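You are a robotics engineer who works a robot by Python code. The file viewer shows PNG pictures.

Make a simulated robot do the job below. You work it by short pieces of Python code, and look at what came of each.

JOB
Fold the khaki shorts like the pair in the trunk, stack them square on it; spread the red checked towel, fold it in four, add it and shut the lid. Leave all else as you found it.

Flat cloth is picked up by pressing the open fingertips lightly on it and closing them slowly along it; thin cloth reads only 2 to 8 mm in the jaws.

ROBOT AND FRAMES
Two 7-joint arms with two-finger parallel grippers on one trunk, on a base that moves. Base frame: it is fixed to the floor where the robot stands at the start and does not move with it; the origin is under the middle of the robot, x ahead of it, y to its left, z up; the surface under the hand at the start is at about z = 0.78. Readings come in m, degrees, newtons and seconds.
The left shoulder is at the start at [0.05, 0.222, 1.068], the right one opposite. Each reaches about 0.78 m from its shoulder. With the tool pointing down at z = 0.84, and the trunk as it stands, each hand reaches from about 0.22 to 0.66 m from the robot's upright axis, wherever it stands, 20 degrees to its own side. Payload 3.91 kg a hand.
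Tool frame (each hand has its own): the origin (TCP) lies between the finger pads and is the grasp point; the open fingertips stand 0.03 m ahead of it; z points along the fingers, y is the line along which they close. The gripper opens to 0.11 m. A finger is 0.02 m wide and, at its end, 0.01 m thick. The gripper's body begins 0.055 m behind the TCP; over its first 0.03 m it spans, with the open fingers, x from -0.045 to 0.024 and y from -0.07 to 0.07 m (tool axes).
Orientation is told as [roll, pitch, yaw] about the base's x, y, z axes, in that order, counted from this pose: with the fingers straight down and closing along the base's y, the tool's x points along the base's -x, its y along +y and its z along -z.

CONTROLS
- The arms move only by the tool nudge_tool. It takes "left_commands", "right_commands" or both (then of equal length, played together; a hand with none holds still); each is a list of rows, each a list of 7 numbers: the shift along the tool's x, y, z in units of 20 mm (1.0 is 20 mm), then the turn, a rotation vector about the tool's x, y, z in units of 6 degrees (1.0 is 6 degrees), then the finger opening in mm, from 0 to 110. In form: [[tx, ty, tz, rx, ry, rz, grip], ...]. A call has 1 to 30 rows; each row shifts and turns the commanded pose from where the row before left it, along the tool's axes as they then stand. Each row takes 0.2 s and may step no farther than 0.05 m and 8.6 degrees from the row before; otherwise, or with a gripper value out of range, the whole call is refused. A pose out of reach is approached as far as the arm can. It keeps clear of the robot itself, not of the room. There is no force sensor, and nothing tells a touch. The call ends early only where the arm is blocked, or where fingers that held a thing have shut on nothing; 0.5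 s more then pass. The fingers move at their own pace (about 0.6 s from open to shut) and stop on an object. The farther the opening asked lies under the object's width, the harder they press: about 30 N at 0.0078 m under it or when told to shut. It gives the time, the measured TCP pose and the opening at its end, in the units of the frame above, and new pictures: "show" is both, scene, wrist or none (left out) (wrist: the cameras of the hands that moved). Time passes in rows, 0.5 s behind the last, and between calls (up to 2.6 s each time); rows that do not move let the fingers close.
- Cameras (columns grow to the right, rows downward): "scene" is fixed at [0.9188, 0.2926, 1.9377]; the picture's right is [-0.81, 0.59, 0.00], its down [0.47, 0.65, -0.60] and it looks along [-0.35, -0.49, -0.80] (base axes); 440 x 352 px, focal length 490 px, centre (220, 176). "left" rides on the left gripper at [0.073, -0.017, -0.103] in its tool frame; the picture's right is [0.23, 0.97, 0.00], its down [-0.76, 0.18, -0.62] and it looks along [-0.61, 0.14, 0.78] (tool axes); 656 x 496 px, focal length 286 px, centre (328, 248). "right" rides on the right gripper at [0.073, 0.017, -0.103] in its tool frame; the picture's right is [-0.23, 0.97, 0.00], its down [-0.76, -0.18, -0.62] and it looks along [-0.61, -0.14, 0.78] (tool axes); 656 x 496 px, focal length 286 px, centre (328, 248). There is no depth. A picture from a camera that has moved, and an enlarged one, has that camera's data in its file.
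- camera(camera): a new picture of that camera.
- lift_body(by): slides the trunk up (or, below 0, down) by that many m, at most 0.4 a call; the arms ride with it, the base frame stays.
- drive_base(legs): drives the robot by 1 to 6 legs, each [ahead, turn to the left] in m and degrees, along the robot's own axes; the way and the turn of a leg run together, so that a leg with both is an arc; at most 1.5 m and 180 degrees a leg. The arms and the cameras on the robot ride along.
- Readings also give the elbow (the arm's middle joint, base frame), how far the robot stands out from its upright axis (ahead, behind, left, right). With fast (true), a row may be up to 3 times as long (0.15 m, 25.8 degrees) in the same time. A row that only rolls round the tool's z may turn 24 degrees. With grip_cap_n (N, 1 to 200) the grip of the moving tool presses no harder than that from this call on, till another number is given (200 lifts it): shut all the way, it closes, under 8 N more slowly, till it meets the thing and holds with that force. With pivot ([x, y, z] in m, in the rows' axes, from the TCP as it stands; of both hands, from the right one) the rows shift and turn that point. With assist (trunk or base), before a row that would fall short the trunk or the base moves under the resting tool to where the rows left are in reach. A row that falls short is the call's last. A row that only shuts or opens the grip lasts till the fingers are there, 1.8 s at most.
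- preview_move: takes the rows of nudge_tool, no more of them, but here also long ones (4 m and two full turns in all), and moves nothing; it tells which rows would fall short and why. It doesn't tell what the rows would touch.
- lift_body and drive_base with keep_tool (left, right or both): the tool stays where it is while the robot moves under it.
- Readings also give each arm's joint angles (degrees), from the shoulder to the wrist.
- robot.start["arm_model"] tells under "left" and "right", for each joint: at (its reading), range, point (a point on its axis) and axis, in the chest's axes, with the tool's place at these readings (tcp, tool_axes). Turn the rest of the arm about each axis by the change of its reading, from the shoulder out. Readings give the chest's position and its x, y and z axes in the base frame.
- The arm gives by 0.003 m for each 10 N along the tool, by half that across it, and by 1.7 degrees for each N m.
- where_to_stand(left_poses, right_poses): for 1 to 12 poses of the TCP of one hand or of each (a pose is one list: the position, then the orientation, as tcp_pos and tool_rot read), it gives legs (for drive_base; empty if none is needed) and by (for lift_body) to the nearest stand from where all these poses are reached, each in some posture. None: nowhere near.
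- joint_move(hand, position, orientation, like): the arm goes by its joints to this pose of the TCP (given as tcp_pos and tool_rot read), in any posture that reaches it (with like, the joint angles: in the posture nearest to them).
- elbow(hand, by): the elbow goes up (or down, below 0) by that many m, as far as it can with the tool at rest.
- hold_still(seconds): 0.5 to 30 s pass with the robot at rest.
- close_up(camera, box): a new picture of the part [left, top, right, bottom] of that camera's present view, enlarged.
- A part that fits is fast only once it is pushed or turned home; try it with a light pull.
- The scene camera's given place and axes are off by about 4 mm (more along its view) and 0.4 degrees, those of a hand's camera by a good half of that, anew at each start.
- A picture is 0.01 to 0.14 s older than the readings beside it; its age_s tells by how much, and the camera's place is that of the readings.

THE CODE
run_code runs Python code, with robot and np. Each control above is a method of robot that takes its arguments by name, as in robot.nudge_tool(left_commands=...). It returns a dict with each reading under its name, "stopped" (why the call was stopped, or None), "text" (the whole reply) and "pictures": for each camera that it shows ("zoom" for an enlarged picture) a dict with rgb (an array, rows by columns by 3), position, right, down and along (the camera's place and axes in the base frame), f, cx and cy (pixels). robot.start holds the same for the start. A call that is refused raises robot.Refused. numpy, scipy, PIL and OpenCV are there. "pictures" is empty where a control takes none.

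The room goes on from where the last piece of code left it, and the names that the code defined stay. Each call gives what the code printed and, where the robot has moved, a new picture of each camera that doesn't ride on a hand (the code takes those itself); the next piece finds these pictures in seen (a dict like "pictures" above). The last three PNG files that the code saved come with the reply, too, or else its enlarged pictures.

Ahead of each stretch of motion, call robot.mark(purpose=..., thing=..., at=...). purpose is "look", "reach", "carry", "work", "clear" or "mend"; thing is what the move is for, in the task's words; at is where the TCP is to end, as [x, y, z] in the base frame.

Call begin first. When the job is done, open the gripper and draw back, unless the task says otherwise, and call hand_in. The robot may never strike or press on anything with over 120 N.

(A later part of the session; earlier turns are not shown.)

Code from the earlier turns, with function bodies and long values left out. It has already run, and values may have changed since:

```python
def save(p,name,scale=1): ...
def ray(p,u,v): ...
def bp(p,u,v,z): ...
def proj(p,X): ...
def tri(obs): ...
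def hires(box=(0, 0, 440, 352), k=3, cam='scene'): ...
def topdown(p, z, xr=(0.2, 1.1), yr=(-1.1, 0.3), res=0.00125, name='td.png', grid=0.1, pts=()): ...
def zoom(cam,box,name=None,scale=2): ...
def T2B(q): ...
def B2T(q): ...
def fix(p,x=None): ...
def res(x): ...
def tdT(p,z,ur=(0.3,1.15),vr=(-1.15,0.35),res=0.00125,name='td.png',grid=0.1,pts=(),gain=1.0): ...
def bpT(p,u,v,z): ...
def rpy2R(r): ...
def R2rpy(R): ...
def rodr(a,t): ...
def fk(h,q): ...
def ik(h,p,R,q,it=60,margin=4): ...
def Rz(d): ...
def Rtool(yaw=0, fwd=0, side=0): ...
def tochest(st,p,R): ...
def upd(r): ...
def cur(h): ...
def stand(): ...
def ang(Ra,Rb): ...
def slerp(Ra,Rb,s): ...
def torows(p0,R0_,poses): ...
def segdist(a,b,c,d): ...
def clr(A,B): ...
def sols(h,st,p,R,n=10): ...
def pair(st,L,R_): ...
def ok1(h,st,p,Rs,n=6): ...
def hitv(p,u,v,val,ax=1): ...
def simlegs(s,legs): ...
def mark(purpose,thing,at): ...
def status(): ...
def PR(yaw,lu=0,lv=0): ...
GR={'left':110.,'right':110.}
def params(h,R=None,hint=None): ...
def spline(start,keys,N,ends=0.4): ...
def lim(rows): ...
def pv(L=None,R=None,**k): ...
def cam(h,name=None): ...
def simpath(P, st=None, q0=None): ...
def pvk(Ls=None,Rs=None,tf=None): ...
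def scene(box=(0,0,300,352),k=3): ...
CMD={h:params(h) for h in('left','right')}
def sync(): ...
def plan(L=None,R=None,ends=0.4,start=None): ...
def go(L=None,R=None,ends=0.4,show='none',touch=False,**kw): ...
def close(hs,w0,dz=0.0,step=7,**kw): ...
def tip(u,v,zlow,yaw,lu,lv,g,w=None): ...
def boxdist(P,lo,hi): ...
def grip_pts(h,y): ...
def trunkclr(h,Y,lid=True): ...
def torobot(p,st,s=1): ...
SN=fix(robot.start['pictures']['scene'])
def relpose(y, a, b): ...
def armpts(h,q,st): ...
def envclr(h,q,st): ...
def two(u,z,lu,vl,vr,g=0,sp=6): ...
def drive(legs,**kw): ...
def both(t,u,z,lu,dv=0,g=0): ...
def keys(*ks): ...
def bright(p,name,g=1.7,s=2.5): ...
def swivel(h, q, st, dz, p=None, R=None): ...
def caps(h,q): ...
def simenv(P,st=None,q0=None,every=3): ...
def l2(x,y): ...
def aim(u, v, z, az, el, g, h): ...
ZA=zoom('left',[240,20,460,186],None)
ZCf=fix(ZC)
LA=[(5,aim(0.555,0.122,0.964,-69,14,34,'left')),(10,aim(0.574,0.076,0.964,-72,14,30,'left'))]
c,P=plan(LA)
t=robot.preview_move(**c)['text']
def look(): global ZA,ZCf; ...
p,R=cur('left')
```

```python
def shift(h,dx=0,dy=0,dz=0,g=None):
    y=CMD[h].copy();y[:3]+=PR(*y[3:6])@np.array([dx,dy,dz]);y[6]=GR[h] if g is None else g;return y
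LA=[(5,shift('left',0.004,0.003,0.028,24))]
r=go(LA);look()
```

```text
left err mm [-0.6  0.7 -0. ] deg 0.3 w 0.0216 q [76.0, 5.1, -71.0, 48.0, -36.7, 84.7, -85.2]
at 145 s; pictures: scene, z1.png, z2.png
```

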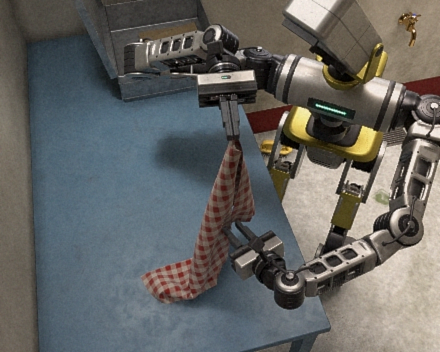

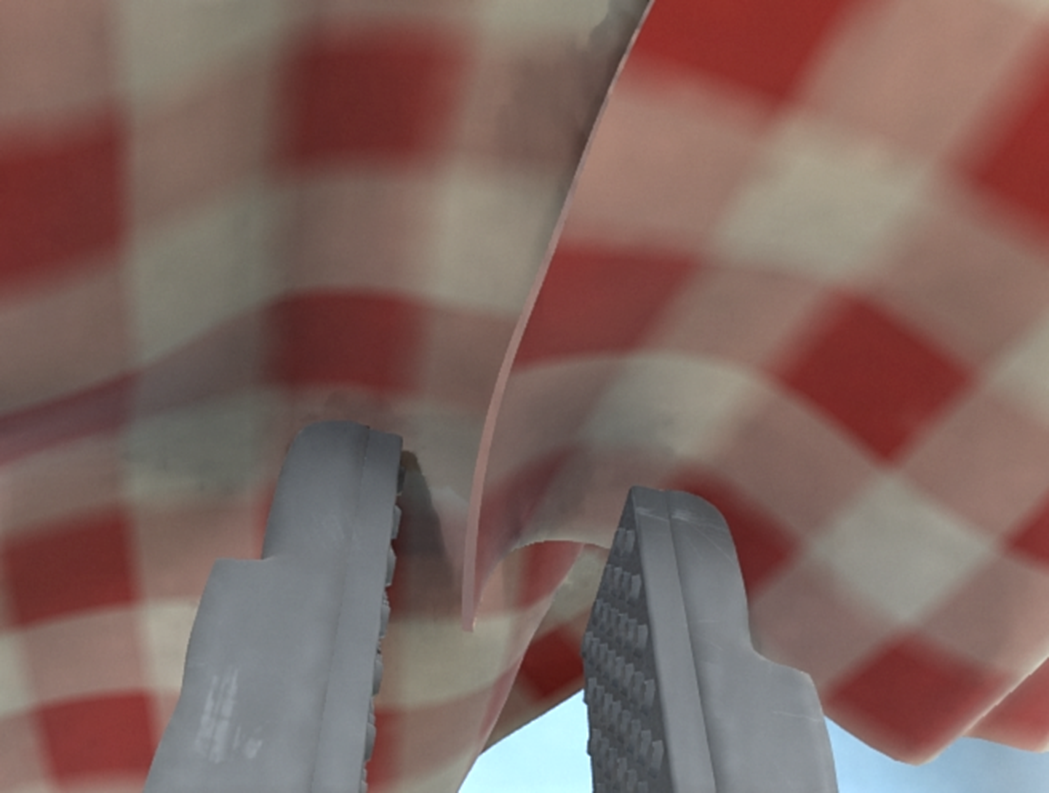

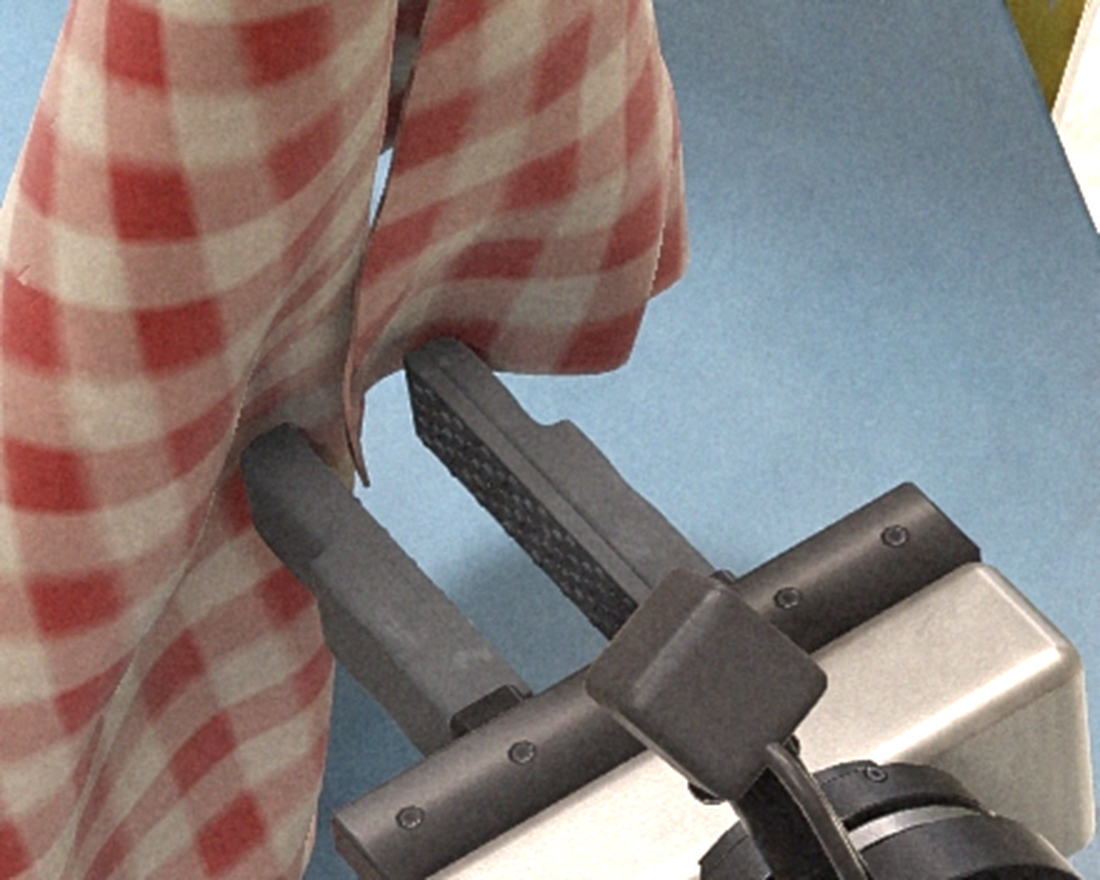

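```python
r=close(['left'],22,step=8);look()
```

```text
left [0.5708 0.077  0.9668] 0.0018
at 148 s; pictures: scene, z1.png, z2.png
```

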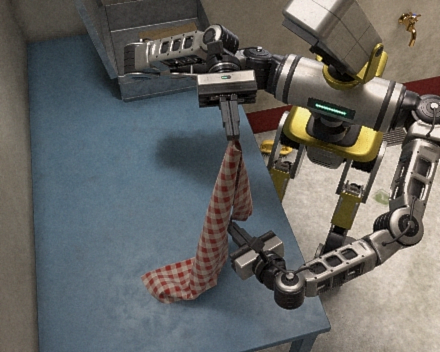

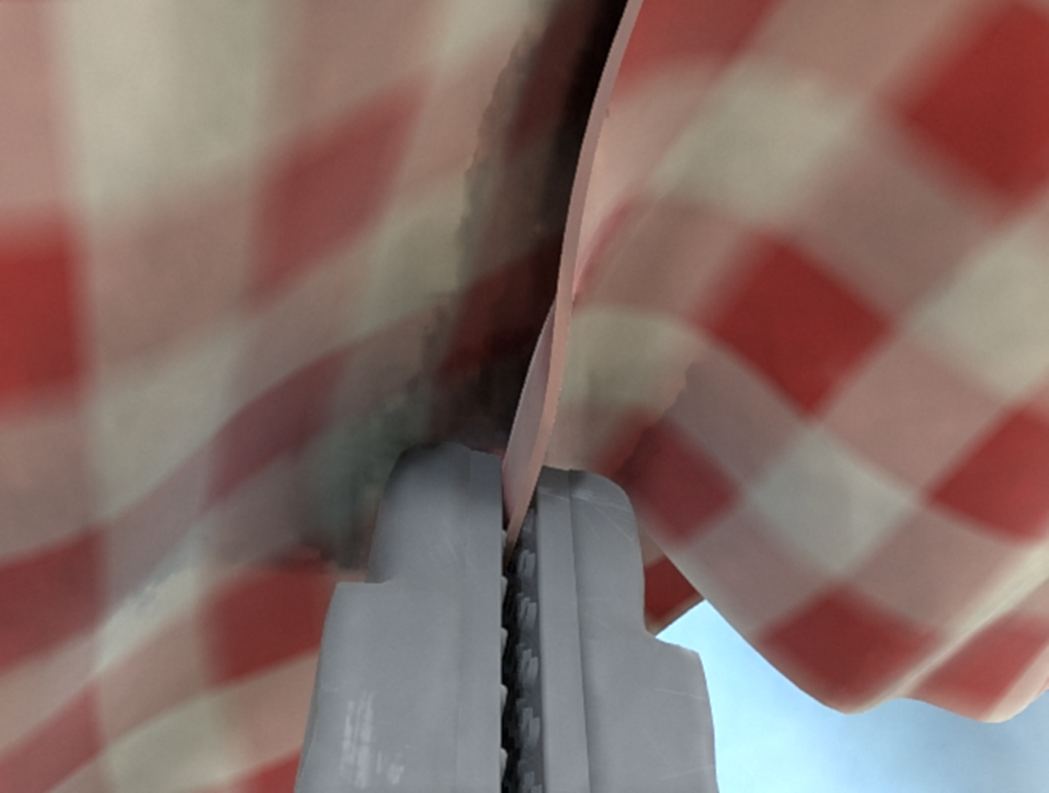

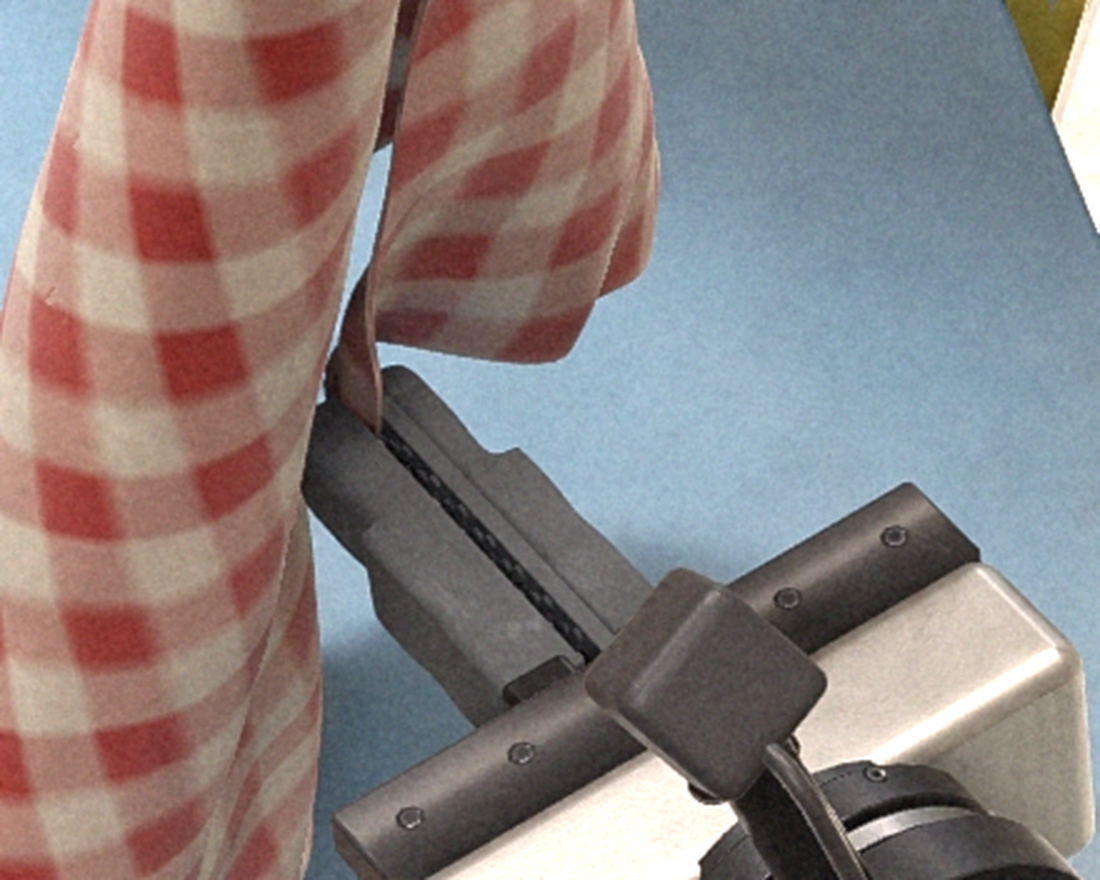

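```python
def tp(u,v,z,yaw,lu,lv,g=0):
    c=PR(yaw,lu,lv)[:,2]*0.03;return [u-c[0],v-c[1],z-c[2],yaw,lu,lv,g]
def tipof(y): return np.array(y[:3])+PR(*y[3:6])[:,2]*0.03
print(CMD['left'].round(3),CMD['right'].round(3))
def rel(c,a,d,az=135): return np.array(c)+d*np.array([np.sin(np.radians(a))*np.cos(np.radians(az)),np.sin(np.radians(a))*np.sin(np.radians(az)),-np.cos(np.radians(a))])
c1,c2,c3=(0.595,0.03,1.265),(0.645,0.015,1.31),(0.69,0.03,1.36)
RA=[(7,tp(*c1,-125,18,70)),(16,tp(*c2,-175,32,55)),(27,tp(*c3,-225,41,41))]
LA=[(7,tp(*rel(c1,24,0.275),112,30,-52)),(16,tp(*rel(c2,58,0.27),123,40,-5)),(27,tp(*rel(c3,90,0.28),135,44,38))]
c,P=plan(LA,RA);t=robot.preview_move(**c)['text'];print(t,lim(c['right_commands']),lim(c['left_commands']));simenv(P,every=4)
print(np.round([np.linalg.norm(tipof(a)-tipof(b)) for a,b in zip(P['left'],P['right'])],3))
```

```text
[ 5.71000e-01  7.70000e-02  9.67000e-01  1.08022e+02  2.34200e+01
 -7.20910e+01  2.40000e+01] [ 5.7100e-01  1.1000e-02  1.2620e+00 -9.7762e+01  1.0592e+01  7.7278e+01
  0.0000e+00]
every row is in reach (np.float64(0.0085), np.float64(5.17)) (np.float64(0.021), np.float64(5.48))
4 e0.000 aa0.175 body 0.194 0.176 L [0.704, 0.608, 0.878] R [0.193, 0.255, 0.569] [80, 17, -72, 64, -40, 79, -79] [111, 56, -56, 121, -104, 71, 56]
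8 e0.000 aa0.177 body 0.212 0.175 L [0.751, 0.608, 0.878] R [0.203, 0.255, 0.578] [88, 28, -73, 76, -46, 76, -70] [114, 53, -57, 117, -103, 79, 71]
12 e0.000 aa0.181 body 0.219 0.176 L [0.789, 0.608, 0.878] R [0.22, 0.255, 0.592] [103, 33, -75, 84, -57, 75, -58] [119, 49, -58, 109, -103, 89, 86]
16 e0.000 aa0.168 body 0.216 0.181 L [0.799, 0.608, 0.878] R [0.24, 0.255, 0.601] [117, 33, -78, 84, -68, 78, -49] [124, 44, -59, 100, -104, 96, 100]
20 e0.000 aa0.148 body 0.205 0.191 L [0.787, 0.608, 0.878] R [0.265, 0.255, 0.601] [129, 27, -81, 77, -78, 82, -45] [127, 39, -61, 90, -108, 102, 114]
24 e0.000 aa0.136 body 0.191 0.205 L [0.783, 0.608, 0.878] R [0.292, 0.255, 0.601] [137, 20, -84, 67, -87, 83, -46] [130, 33, -63, 80, -112, 105, 126]
27 e0.000 aa0.133 body 0.174 0.210 L [0.783, 0.608, 0.878] R [0.305, 0.255, 0.601] [140, 16, -85, 61, -91, 83, -47] [131, 30, -64, 74, -114, 106, 131]
[0.293 0.289 0.285 0.282 0.279 0.277 0.275 0.273 0.271 0.269 0.268 0.268
 0.268 0.269 0.27  0.27  0.27  0.269 0.269 0.269 0.269 0.27  0.272 0.274
 0.276 0.278 0.28 ]
at 148 s; pictures: scene
```

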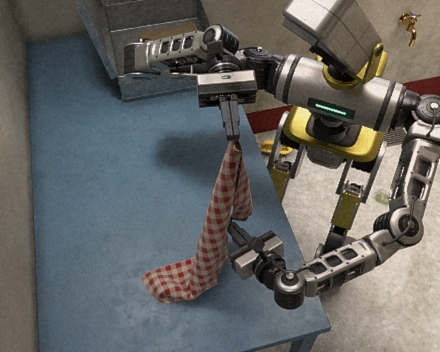

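```python
mark('work','red checked towel',LA[-1][1][:3])
r=go(LA,RA)
L7=cam('left','l.png');R7=cam('right','r.png');ZB=zoom('scene',[130,100,400,352],None);bright(ZB,'z2.png',1.3,2.5);ZBf=fix(ZB)
```

```text
left err mm [ 0.3 -0.9  0.4] deg 0.2 w 0.0018 q [140.1, 15.7, -84.4, 60.8, -91.7, 83.1, -47.3]
right err mm [-1.  -0.9 -0.7] deg 0.3 w 0.0016 q [130.8, 30.3, -63.9, 74.6, -113.9, 105.9, 131.1]
at 154 s; pictures: scene, l.png, r.png, z2.png
```

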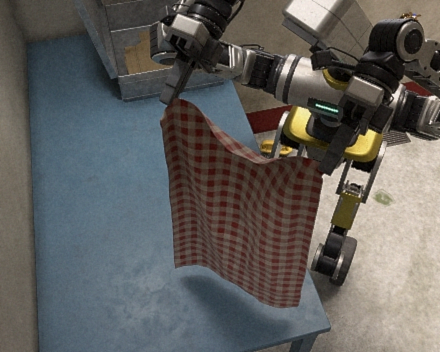

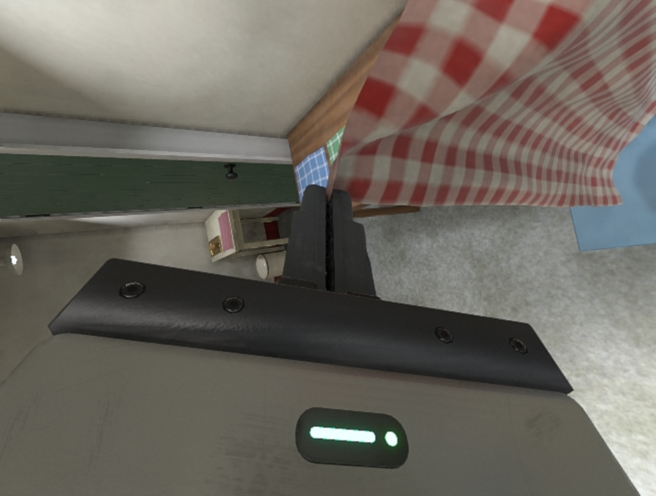

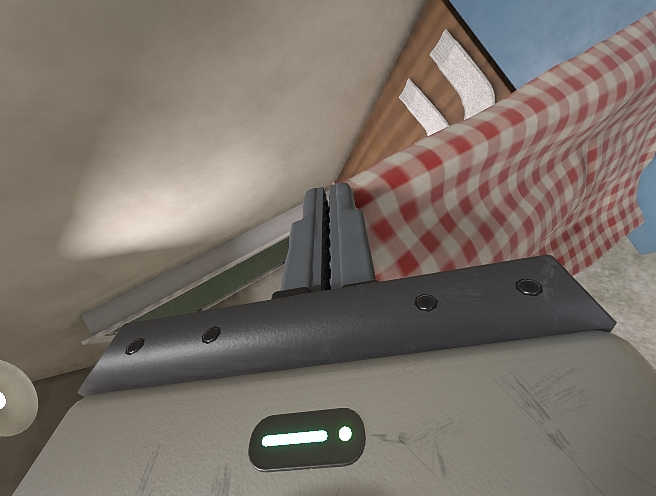

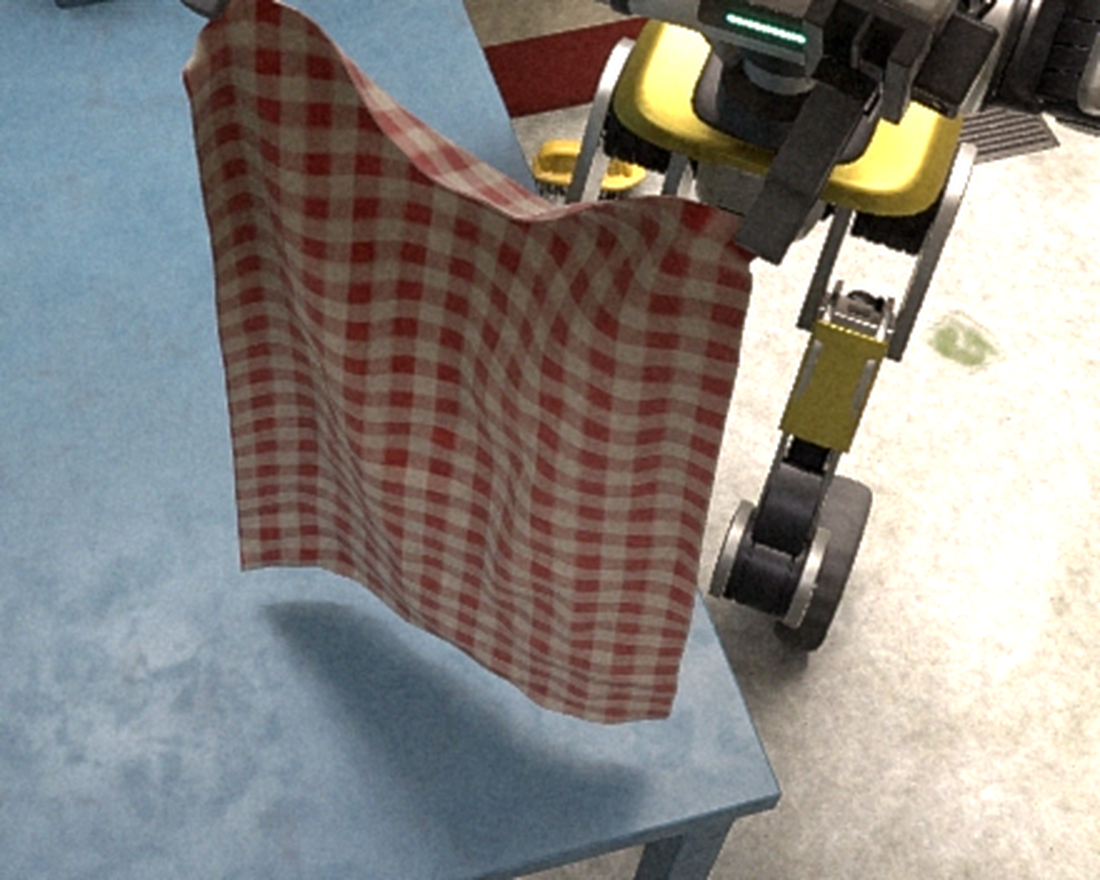

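```python
L7=cam('left');R7=cam('right');ZB=zoom('scene',[150,85,345,315],None);ZBf=fix(ZB);bright(ZB,'z2.png',1.5,3)
ZA=zoom('left',[476,130,656,266],'z1.png',1.0)
print(tipof(CMD['left']),tipof(CMD['right']))
```

```text
[0.49227946 0.22712378 1.36037475] [0.68910311 0.02898947 1.35930252]
at 156 s; pictures: z2.png, z1.png
```

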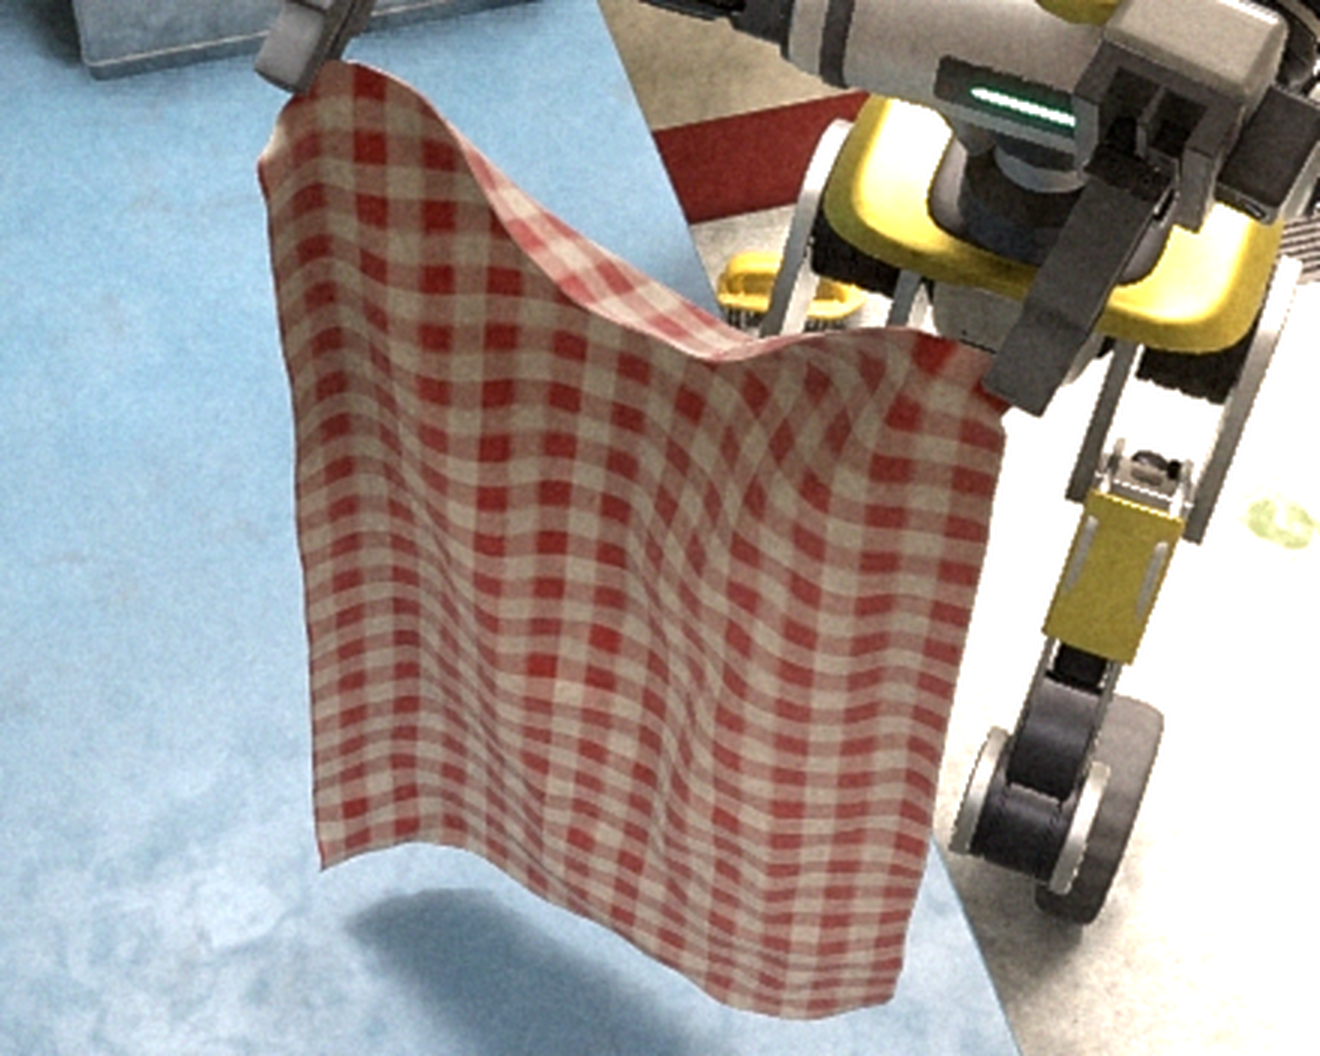

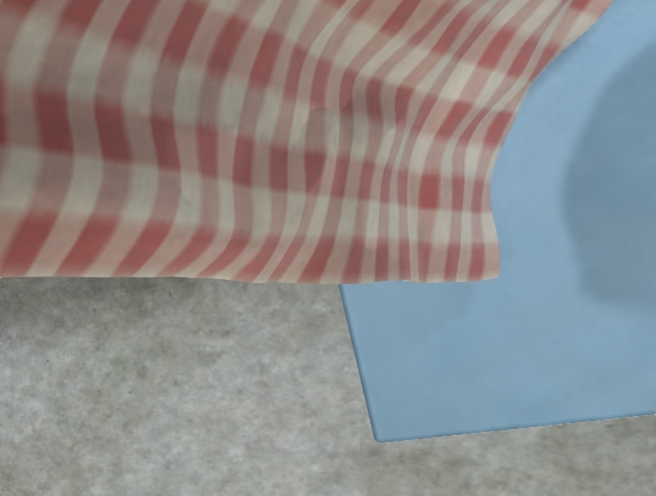

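```python
X,e=tri([(ZA,499,276),(ZBf,893/3,1000/3)]);print(B2T(X),e)
zb=B2T(X)[2]
pts=[(322,870),(370,848),(420,842),(470,852),(540,890),(620,937),(700,985),(740,1008),(810,1019),(893,1000)]
Pb=np.array([bpT(ZBf,a/3,b/3,zb) for a,b in pts]);print(Pb.round(3),np.linalg.norm(np.diff(Pb,axis=0),axis=1).sum())
```

```text
[0.46038606 0.21646386 0.8366923 ] [array([-0.9,  1.8]), array([-0.5, -0.1])]
[[0.726 0.073 0.837]
 [0.699 0.067 0.837]
 [0.673 0.07  0.837]
 [0.648 0.082 0.837]
 [0.618 0.113 0.837]
 [0.584 0.149 0.837]
 [0.552 0.184 0.837]
 [0.536 0.201 0.837]
 [0.504 0.216 0.837]
 [0.46  0.217 0.837]] 0.3246366842990009
at 156 s; pictures: none, as the robot has not moved
```

```python
s=stand();G3=np.array([s[0],s[1],3.0,s[3]+0.13])
c0={h:np.array(relpose(CMD[h],s,G3)) for h in CMD};print({h:tipof(c0[h]).round(3) for h in c0})
VC=-0.255;HW=0.151
def pairk(t,u,z,lu,g=0,hw=None,vc=None):
    hw=HW if hw is None else hw;vc=VC if vc is None else vc
    return (t,tp(u,vc+hw,z,90,lu,0,g)),(t,tp(u,vc-hw,z,-270,lu,0,g))
def pk(*ks,**kw):
    a=[pairk(*k,**kw) for k in ks];return [x[0] for x in a],[x[1] for x in a]
LA,RA=pk((12,0.97,1.35,78))
P={'left':spline(c0['left'],LA,12),'right':spline(c0['right'],RA,12)}
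q=simenv({h:c0[h][None] for h in c0},G3);q=simenv(P,G3,q,every=4)
LA,RA=pk((4,0.945,1.295,76),(12,0.77,1.125,55),(20,0.58,0.945,28),(28,0.44,0.805,8))
P={'left':spline(P['left'][-1],LA,28),'right':spline(P['right'][-1],RA,28)};q=simenv(P,G3,q,every=4)
```

```text
{'left': array([ 0.741, -0.145,  1.36 ]), 'right': array([ 0.723, -0.423,  1.359])}
1 e0.000 aa0.132 body 0.196 0.207 L [0.455, 0.623, 0.758] R [0.22, 0.3, 0.284] [132, 28, -90, 93, -100, 75, -27] [116, 44, -64, 105, -115, 102, 147]
4 e0.000 aa0.135 body 0.203 0.228 L [0.433, 0.623, 0.765] R [0.199, 0.295, 0.296] [128, 26, -94, 84, -109, 67, -29] [111, 41, -68, 96, -125, 89, 143]
8 e0.000 aa0.141 body 0.192 0.219 L [0.414, 0.623, 0.775] R [0.158, 0.291, 0.329] [120, 18, -97, 66, -120, 54, -32] [106, 34, -71, 78, -136, 69, 138]
12 e0.000 aa0.145 body 0.176 0.207 L [0.412, 0.623, 0.783] R [0.137, 0.291, 0.37] [114, 9, -98, 45, -123, 42, -37] [103, 25, -72, 59, -140, 53, 134]
4 e0.000 aa0.145 body 0.192 0.218 L [0.397, 0.584, 0.783] R [0.104, 0.272, 0.336] [113, 17, -101, 63, -132, 46, -23] [98, 33, -74, 74, -145, 57, 142]
8 e0.000 aa0.145 body 0.209 0.231 L [0.392, 0.538, 0.783] R [0.111, 0.247, 0.29] [113, 27, -103, 89, -134, 58, -13] [92, 43, -75, 97, -143, 69, 151]
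12 e0.000 aa0.145 body 0.199 0.206 L [0.41, 0.495, 0.783] R [0.169, 0.229, 0.255] [112, 35, -105, 111, -130, 69, -5] [87, 52, -76, 119, -137, 81, 159]
16 e0.000 aa0.145 body 0.146 0.148 L [0.434, 0.455, 0.783] R [0.205, 0.204, 0.236] [107, 38, -108, 126, -127, 75, 4] [80, 57, -79, 134, -133, 87, 168]
20 e0.000 aa0.145 body 0.104 0.107 L [0.459, 0.421, 0.783] R [0.252, 0.141, 0.231] [99, 38, -113, 135, -127, 77, 12] [57, 58, -71, 143, -136, 93, 171]
24 e0.006 aa0.144 body 0.090 0.101 L [0.482, 0.396, 0.783] R [0.294, 0.093, 0.233] [87, 35, -120, 137, -133, 76, 19] [35, 57, -70, 143, -144, 93, 171]
28 e0.000 aa0.145 body 0.069 0.082 L [0.499, 0.386, 0.783] R [0.322, 0.082, 0.231] [78, 33, -125, 135, -137, 73, 22] [23, 57, -72, 141, -151, 89, 171]
at 156 s; pictures: none, as the robot has not moved
```

```python
legs=[[0.03,-48.5]]
G3=np.array([*simlegs(s,legs),s[3]]);print(G3)
c0={h:np.array(relpose(CMD[h],s,G3)) for h in CMD}
VC=-0.235;YR=-262
def pairk(t,u,z,lu,g=0,hw=None,vc=None):
    hw=HW if hw is None else hw;vc=VC if vc is None else vc
    return (t,tp(u,vc+hw,z,90,lu,0,g)),(t,tp(u,vc-hw,z,YR,lu,0,g))
LA,RA=pk((11,0.968,1.335,88),(15,0.935,1.285,82),(25,0.775,1.09,52))
P={'left':spline(c0['left'],LA,25),'right':spline(c0['right'],RA,25)}
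q=simenv({h:c0[h][None] for h in c0},G3);q=simenv(P,G3,q,every=4)
G4=np.array([*simlegs(G3,[[-0.115,0]]),s[3]]);c1={h:np.array(relpose(P[h][-1],G3,G4)) for h in P}
LA,RA=pk((7,0.535,0.945,35),(15,0.44,0.80,15))
P={'left':spline(c1['left'],LA,15),'right':spline(c1['right'],RA,15)};q=simenv(P,G4,q,every=4)
mark('carry','red checked towel',[0.44,VC+HW,0.83])
r=drive(legs)
```

```text
[ 0.22953072 -0.22102038  3.          1.0697    ]
1 e0.000 aa0.132 body 0.174 0.210 L [0.456, 0.581, 0.771] R [0.22, 0.202, 0.356] [140, 16, -84, 61, -92, 83, -47] [131, 30, -64, 75, -114, 106, 131]
4 e0.000 aa0.135 body 0.184 0.211 L [0.436, 0.581, 0.782] R [0.206, 0.198, 0.359] [135, 16, -89, 59, -102, 69, -47] [124, 30, -67, 72, -123, 88, 127]
8 e0.000 aa0.139 body 0.178 0.205 L [0.422, 0.581, 0.798] R [0.146, 0.194, 0.382] [126, 11, -95, 48, -117, 48, -43] [116, 25, -71, 61, -136, 62, 124]
12 e0.000 aa0.141 body 0.179 0.205 L [0.417, 0.581, 0.803] R [0.127, 0.19, 0.387] [122, 11, -98, 47, -125, 42, -36] [112, 25, -72, 59, -142, 53, 127]
16 e0.000 aa0.141 body 0.196 0.218 L [0.41, 0.571, 0.803] R [0.113, 0.176, 0.347] [124, 21, -99, 69, -126, 52, -28] [109, 33, -73, 78, -139, 65, 132]
20 e0.000 aa0.141 body 0.211 0.229 L [0.413, 0.53, 0.803] R [0.133, 0.163, 0.308] [125, 30, -100, 91, -119, 65, -22] [106, 42, -72, 98, -130, 80, 139]
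24 e0.000 aa0.141 body 0.212 0.219 L [0.423, 0.498, 0.803] R [0.162, 0.15, 0.284] [124, 35, -100, 106, -111, 72, -17] [102, 47, -72, 113, -121, 90, 145]
25 e0.000 aa0.141 body 0.209 0.214 L [0.424, 0.494, 0.803] R [0.166, 0.149, 0.282] [124, 36, -100, 108, -110, 73, -16] [102, 48, -72, 114, -120, 90, 146]
4 e0.000 aa0.141 body 0.167 0.166 L [0.489, 0.46, 0.801] R [0.266, 0.133, 0.26] [121, 41, -102, 122, -108, 76, -8] [97, 52, -74, 128, -116, 95, 156]
8 e0.000 aa0.141 body 0.117 0.114 L [0.512, 0.43, 0.803] R [0.307, 0.106, 0.25] [115, 43, -107, 134, -109, 77, 2] [89, 55, -78, 140, -114, 95, 166]
12 e0.003 aa0.141 body 0.101 0.100 L [0.521, 0.411, 0.803] R [0.34, 0.074, 0.247] [106, 41, -112, 138, -112, 75, 7] [78, 56, -84, 143, -118, 92, 170]
15 e0.001 aa0.141 body 0.101 0.099 L [0.524, 0.405, 0.803] R [0.343, 0.056, 0.247] [101, 40, -116, 137, -114, 73, 8] [71, 56, -86, 143, -121, 91, 171]
None []
left T [ 0.7425 -0.1312  1.3764] z-axis [ 0.84 -0.12 -0.53] y-axis [-0.53  0.   -0.85] w 0.0018 q [140.0, 15.7, -84.4, 60.6, -91.7, 83.1, -47.3]
right T [ 0.7227 -0.4121  1.3751] z-axis [ 0.85 -0.06 -0.53] y-axis [-0.53  0.03 -0.85] w 0.0016 q [130.8, 30.3, -63.8, 74.5, -113.9, 105.7, 130.8]
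stand [ 0.23  -0.221  2.7    1.07 ] clock 158.9 trunk [-0.312, 0.171]
at 159 s; pictures: scene
```

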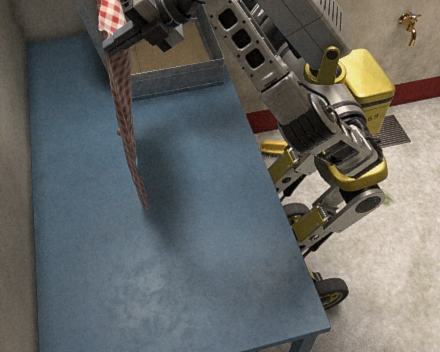

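```python
YR=-258
LA,RA=pk((14,0.968,1.335,88))
c,P=plan(LA,RA);t=robot.preview_move(**c)['text'];print(t,lim(c['right_commands']),np.round([np.linalg.norm(tipof(a)-tipof(b)) for a,b in zip(P['left'],P['right'])],3).max())
if t.startswith('every'):
    r=go(LA,RA,ends=0.1)
    L7=cam('left','l.png');R7=cam('right','r.png')
```

```text
every row is in reach (np.float64(0.0204), np.float64(3.04)) 0.302
left err mm [-0.1 -0.4 -0.4] deg 0.3 w 0.0018 q [122.1, 10.3, -96.0, 44.2, -125.2, 41.0, -38.3]
right err mm [ 0.4  0.4 -0.1] deg 0.3 w 0.0016 q [112.2, 22.4, -71.4, 55.6, -142.2, 52.1, 121.5]
at 165 s; pictures: scene, l.png, r.png
```

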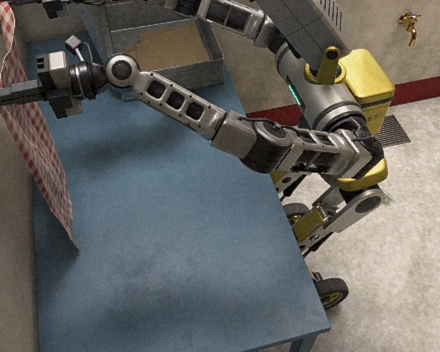

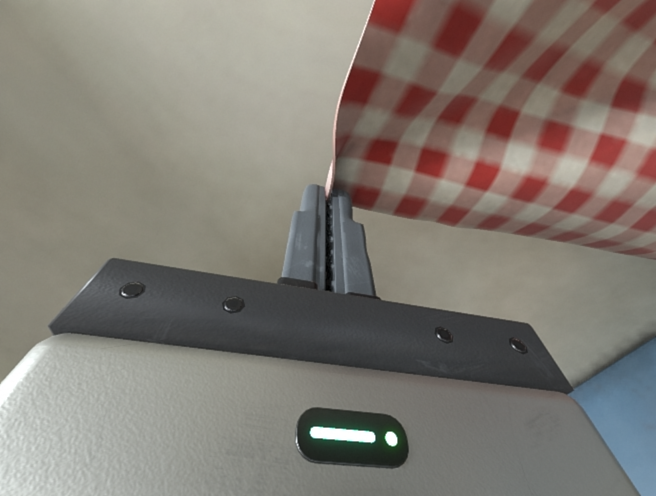

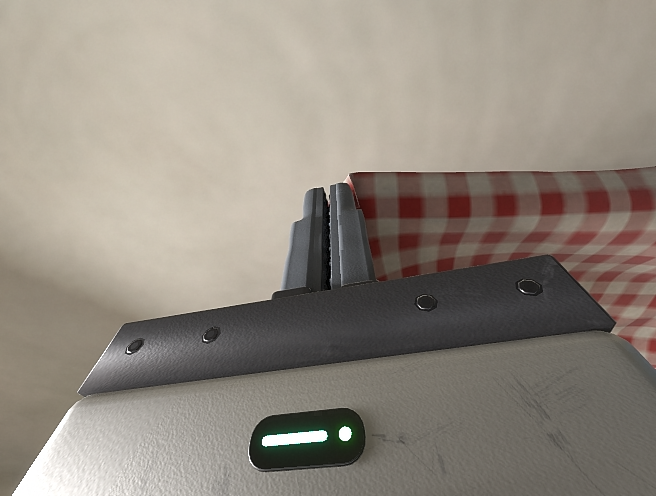

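```python
ZB=zoom('scene',[0,130,170,266],None);ZBf=fix(ZB);bright(ZB,'z2.png',1.6,2.5)
print(hitv(SN,78,251,-0.08))
```

```text
[ 0.9541681  -0.08        0.78812443]
at 166 s; pictures: z2.png
```

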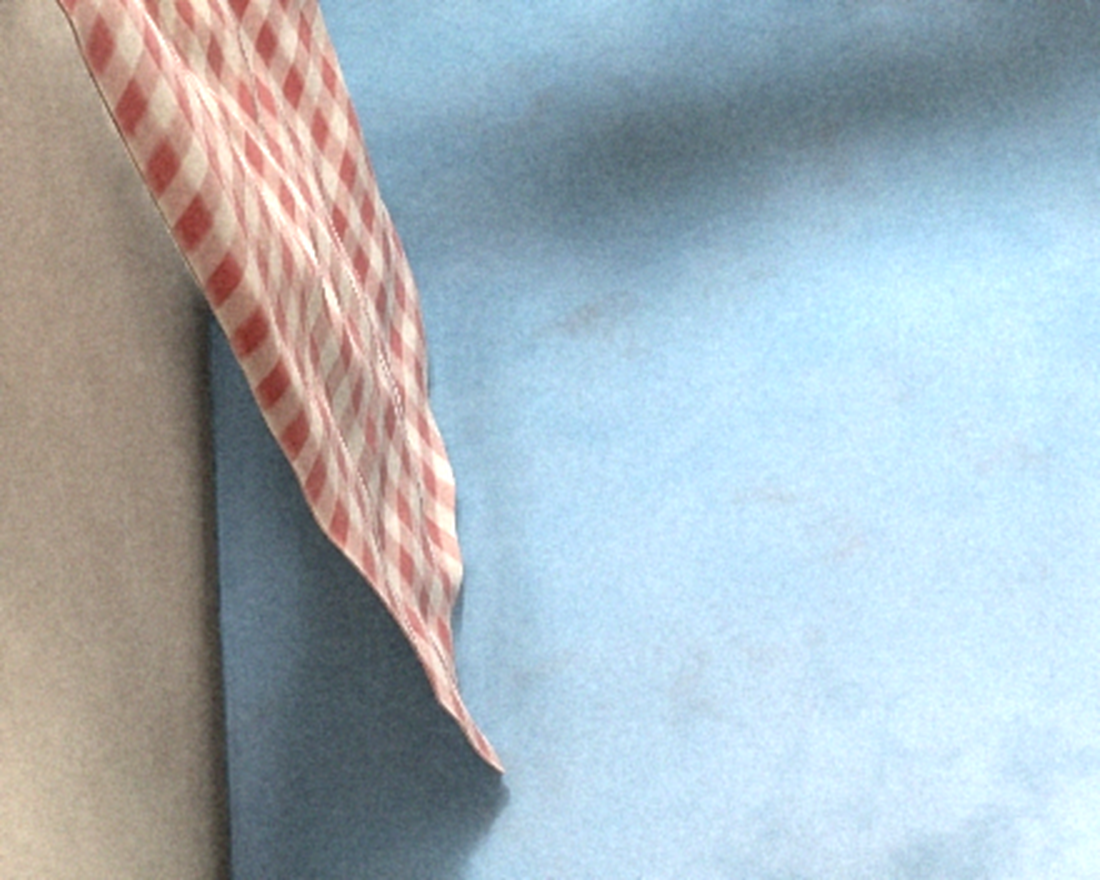

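```python
mark('work','red checked towel',[0.43,VC+HW,0.83])
LA,RA=pk((4,0.925,1.318,84),(8,0.875,1.265,75),(16,0.775,1.11,52))
c,P=plan(LA,RA);t=robot.preview_move(**c)['text'];print(t,lim(c['right_commands']))
if t.startswith('every'):
    r=go(LA,RA)
    ZB=zoom('scene',[20,70,260,262],None);ZBf=fix(ZB);bright(ZB,'z2.png',1.5,2.5)
```

```text
every row is in reach (np.float64(0.026), np.float64(3.45))
left err mm [-0.7 -0.9  0.6] deg 0.3 w 0.0018 q [125.7, 35.6, -99.2, 105.8, -107.7, 74.1, -18.1]
right err mm [-0.3 -2.3  0.4] deg 0.4 w 0.0016 q [104.8, 47.2, -72.4, 112.0, -117.8, 90.9, 140.2]
at 170 s; pictures: scene, z2.png
```

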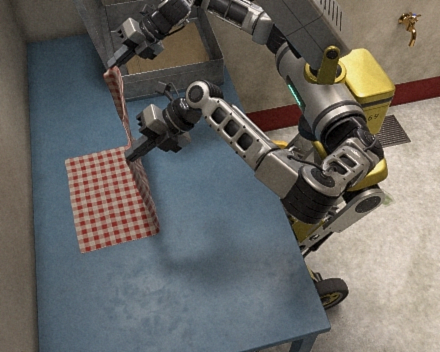

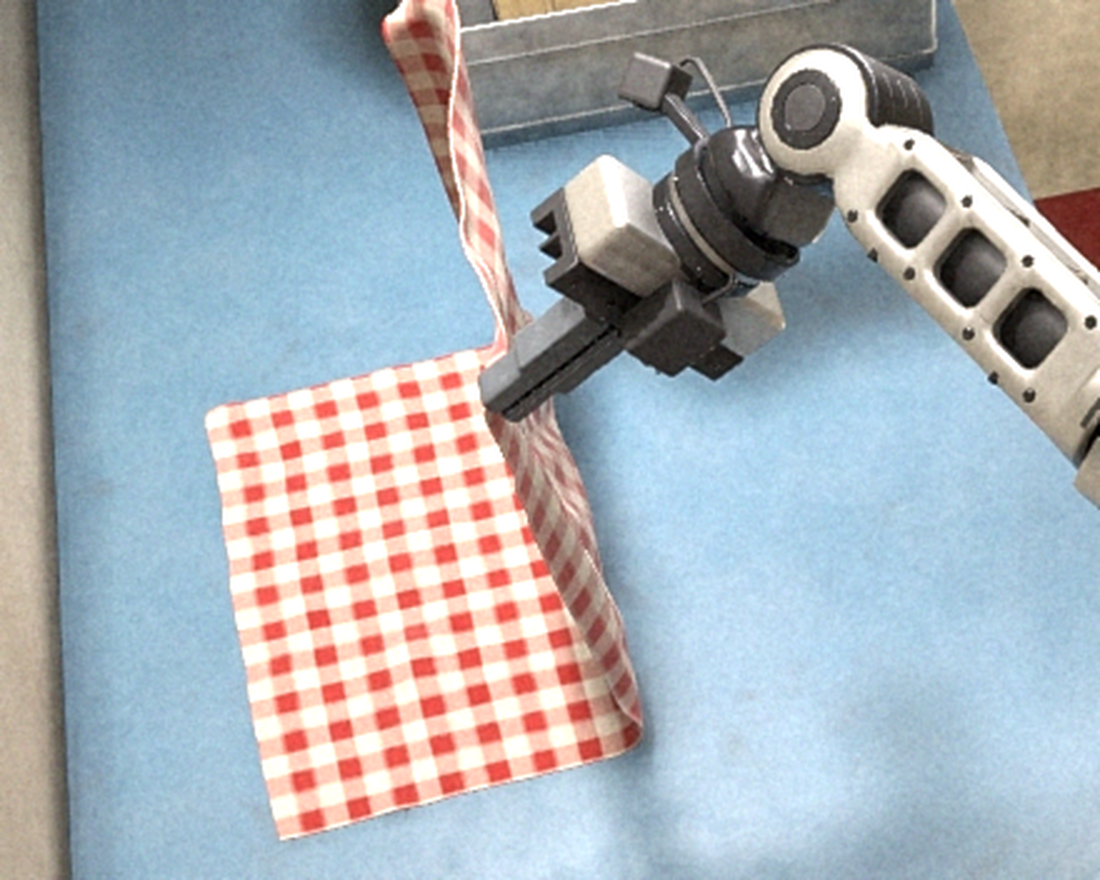

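```python
print(bpT(ZBf,280/2.5,839/2.5,0.782),bpT(ZBf,205/2.5,412/2.5,0.782),bpT(ZBf,640/2.5,745/2.5,0.785))
r=drive([[-0.118,0.0]])
LA,RA=pk((6,0.56,0.99,35),(13,0.465,0.865,12),vc=-0.237)
c,P=plan(LA,RA);t=robot.preview_move(**c)['text'];print(t,lim(c['right_commands']));simenv(P,every=5)
if t.startswith('every') and not r['stopped']:
    r=go(LA,RA)
    L7=cam('left','l.png');R7=cam('right','r.png')
    S3=scene();_=tdT(S3,0.782,ur=(0.35,1.05),vr=(-0.6,0.1),res=0.0008,name='td.png',grid=0.05)
```

```text
[ 0.94803032 -0.07546212  0.782     ] [ 0.96754581 -0.40331226  0.782     ] [ 0.73786695 -0.08216536  0.785     ]
None []
left T [ 0.6301 -0.0893  1.1296] z-axis [ 0.79  0.   -0.61] y-axis [-0.61 -0.01 -0.79] w 0.0018 q [125.7, 35.6, -99.2, 105.7, -107.7, 74.0, -18.1]
right T [ 0.6312 -0.3924  1.1287] z-axis [ 0.79  0.   -0.62] y-axis [-0.6  -0.21 -0.77] w 0.0016 q [104.7, 47.2, -72.3, 111.8, -117.6, 90.9, 140.2]
stand [ 0.109 -0.226  2.6    1.071] clock 173.1 trunk [-0.313, 0.17]
every row is in reach (np.float64(0.0287), np.float64(3.94))
5 e0.000 aa0.138 body 0.172 0.172 L [0.493, 0.461, 0.801] R [0.276, 0.14, 0.261] [122, 41, -102, 121, -102, 78, -10] [98, 52, -74, 127, -110, 96, 152]
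10 e0.000 aa0.138 body 0.140 0.138 L [0.506, 0.426, 0.801] R [0.321, 0.109, 0.251] [114, 42, -106, 129, -96, 77, -5] [89, 55, -79, 135, -103, 95, 159]
13 e0.000 aa0.138 body 0.135 0.133 L [0.51, 0.415, 0.801] R [0.334, 0.094, 0.249] [110, 41, -108, 130, -94, 76, -4] [84, 55, -81, 136, -101, 93, 160]
left err mm [ 0.3  0.3 -0. ] deg 0.1 w 0.0018 q [108.9, 41.3, -107.7, 130.0, -94.5, 76.1, -4.2]
right err mm [ 0.5 -0.1 -0.1] deg 0.2 w 0.0016 q [83.3, 55.3, -80.4, 136.0, -101.7, 94.1, 160.0]
at 177 s; pictures: scene, l.png, r.png, td.png
```

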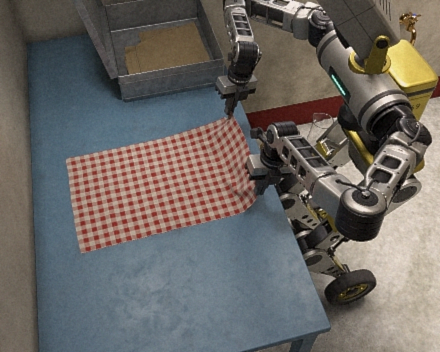

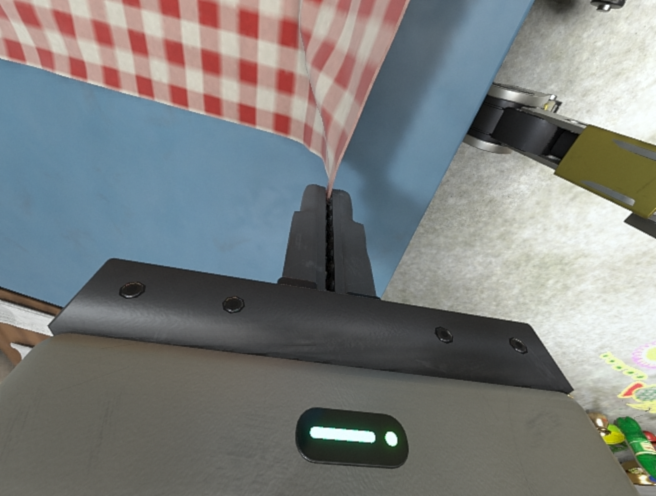

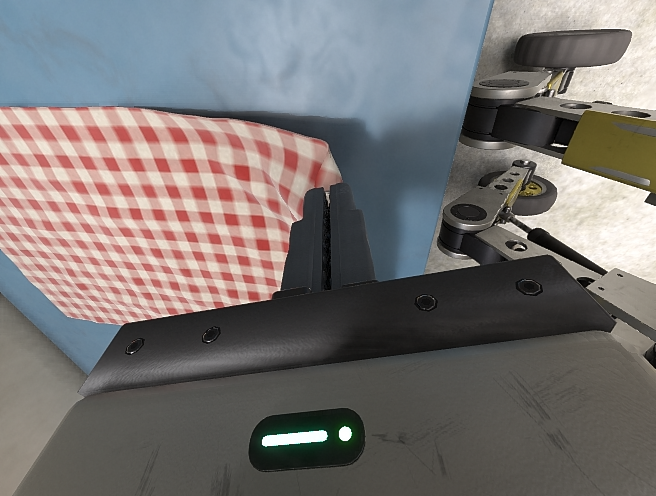

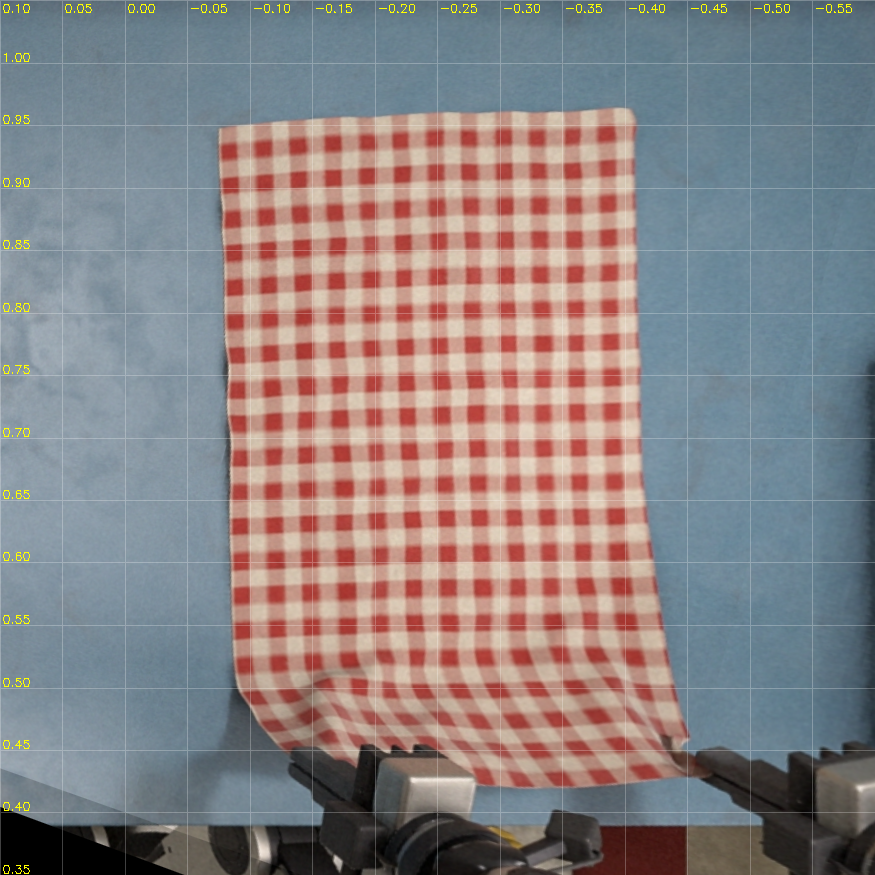

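```python
LA=[(6,tp(0.416,-0.099,0.802,91,10,0,0)),(9,tp(0.412,-0.099,0.802,91,10,0,36)),(11,tp(0.408,-0.099,0.83,91,10,0,40)),(18,tp(0.50,-0.10,0.93,91,8,0,44))]
RA=[(6,tp(0.428,-0.402,0.802,-257,10,0,0)),(9,tp(0.424,-0.402,0.802,-257,10,0,36)),(11,tp(0.420,-0.402,0.83,-257,10,0,40)),(18,tp(0.51,-0.40,0.93,-257,8,0,44))]
# keep the fingers shut until the corners are down
c,P=plan(LA,RA);t=robot.preview_move(**c)['text'];print(t,lim(c['right_commands']),P['left'][:,6].round());simenv(P,every=6)
if t.startswith('every'):
    r=go(LA[:1],RA[:1])
    mark('clear','red checked towel',LA[-1][1][:3])
    r=go([(k-6,y) for k,y in LA[1:]],[(k-6,y) for k,y in RA[1:]])
    L7=cam('left','l.png');R7=cam('right','r.png')
    S3=scene();_=tdT(S3,0.782,ur=(0.35,1.05),vr=(-0.6,0.1),res=0.0008,name='td.png',grid=0.05)
```

```text
every row is in reach (np.float64(0.0245), np.float64(0.49)) [ 0.  0.  0.  0.  0.  0.  9. 25. 36. 39. 40. 41. 42. 42. 43. 43. 44. 44.]
6 e0.000 aa0.140 body 0.097 0.114 L [0.52, 0.391, 0.788] R [0.345, 0.078, 0.234] [101, 37, -114, 137, -107, 73, 10] [74, 60, -87, 142, -113, 88, 161]
12 e0.002 aa0.140 body 0.089 0.108 L [0.527, 0.398, 0.788] R [0.351, 0.089, 0.234] [107, 39, -109, 138, -97, 76, 8] [79, 60, -80, 143, -103, 94, 161]
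18 e0.000 aa0.137 body 0.170 0.180 L [0.479, 0.423, 0.787] R [0.29, 0.11, 0.26] [113, 37, -101, 116, -79, 83, -14] [90, 52, -73, 121, -89, 102, 148]
left err mm [-0.4 -0.3  0.5] deg 0.3 w 0.0018 q [101.4, 37.0, -114.1, 136.6, -106.7, 72.9, 9.9]
right err mm [-0.2  0.1  0.7] deg 0.4 w 0.0016 q [75.3, 60.1, -88.2, 141.7, -113.0, 88.2, 161.9]
left err mm [ 1.   0.7 -0.2] deg 0.2 w 0.042 q [113.3, 36.8, -101.1, 115.7, -79.4, 82.7, -14.6]
right err mm [-0.4 -0.5 -0.1] deg 0.3 w 0.045 q [92.1, 53.0, -76.4, 121.5, -88.7, 99.6, 147.7]
at 182 s; pictures: scene, l.png, r.png, td.png
```

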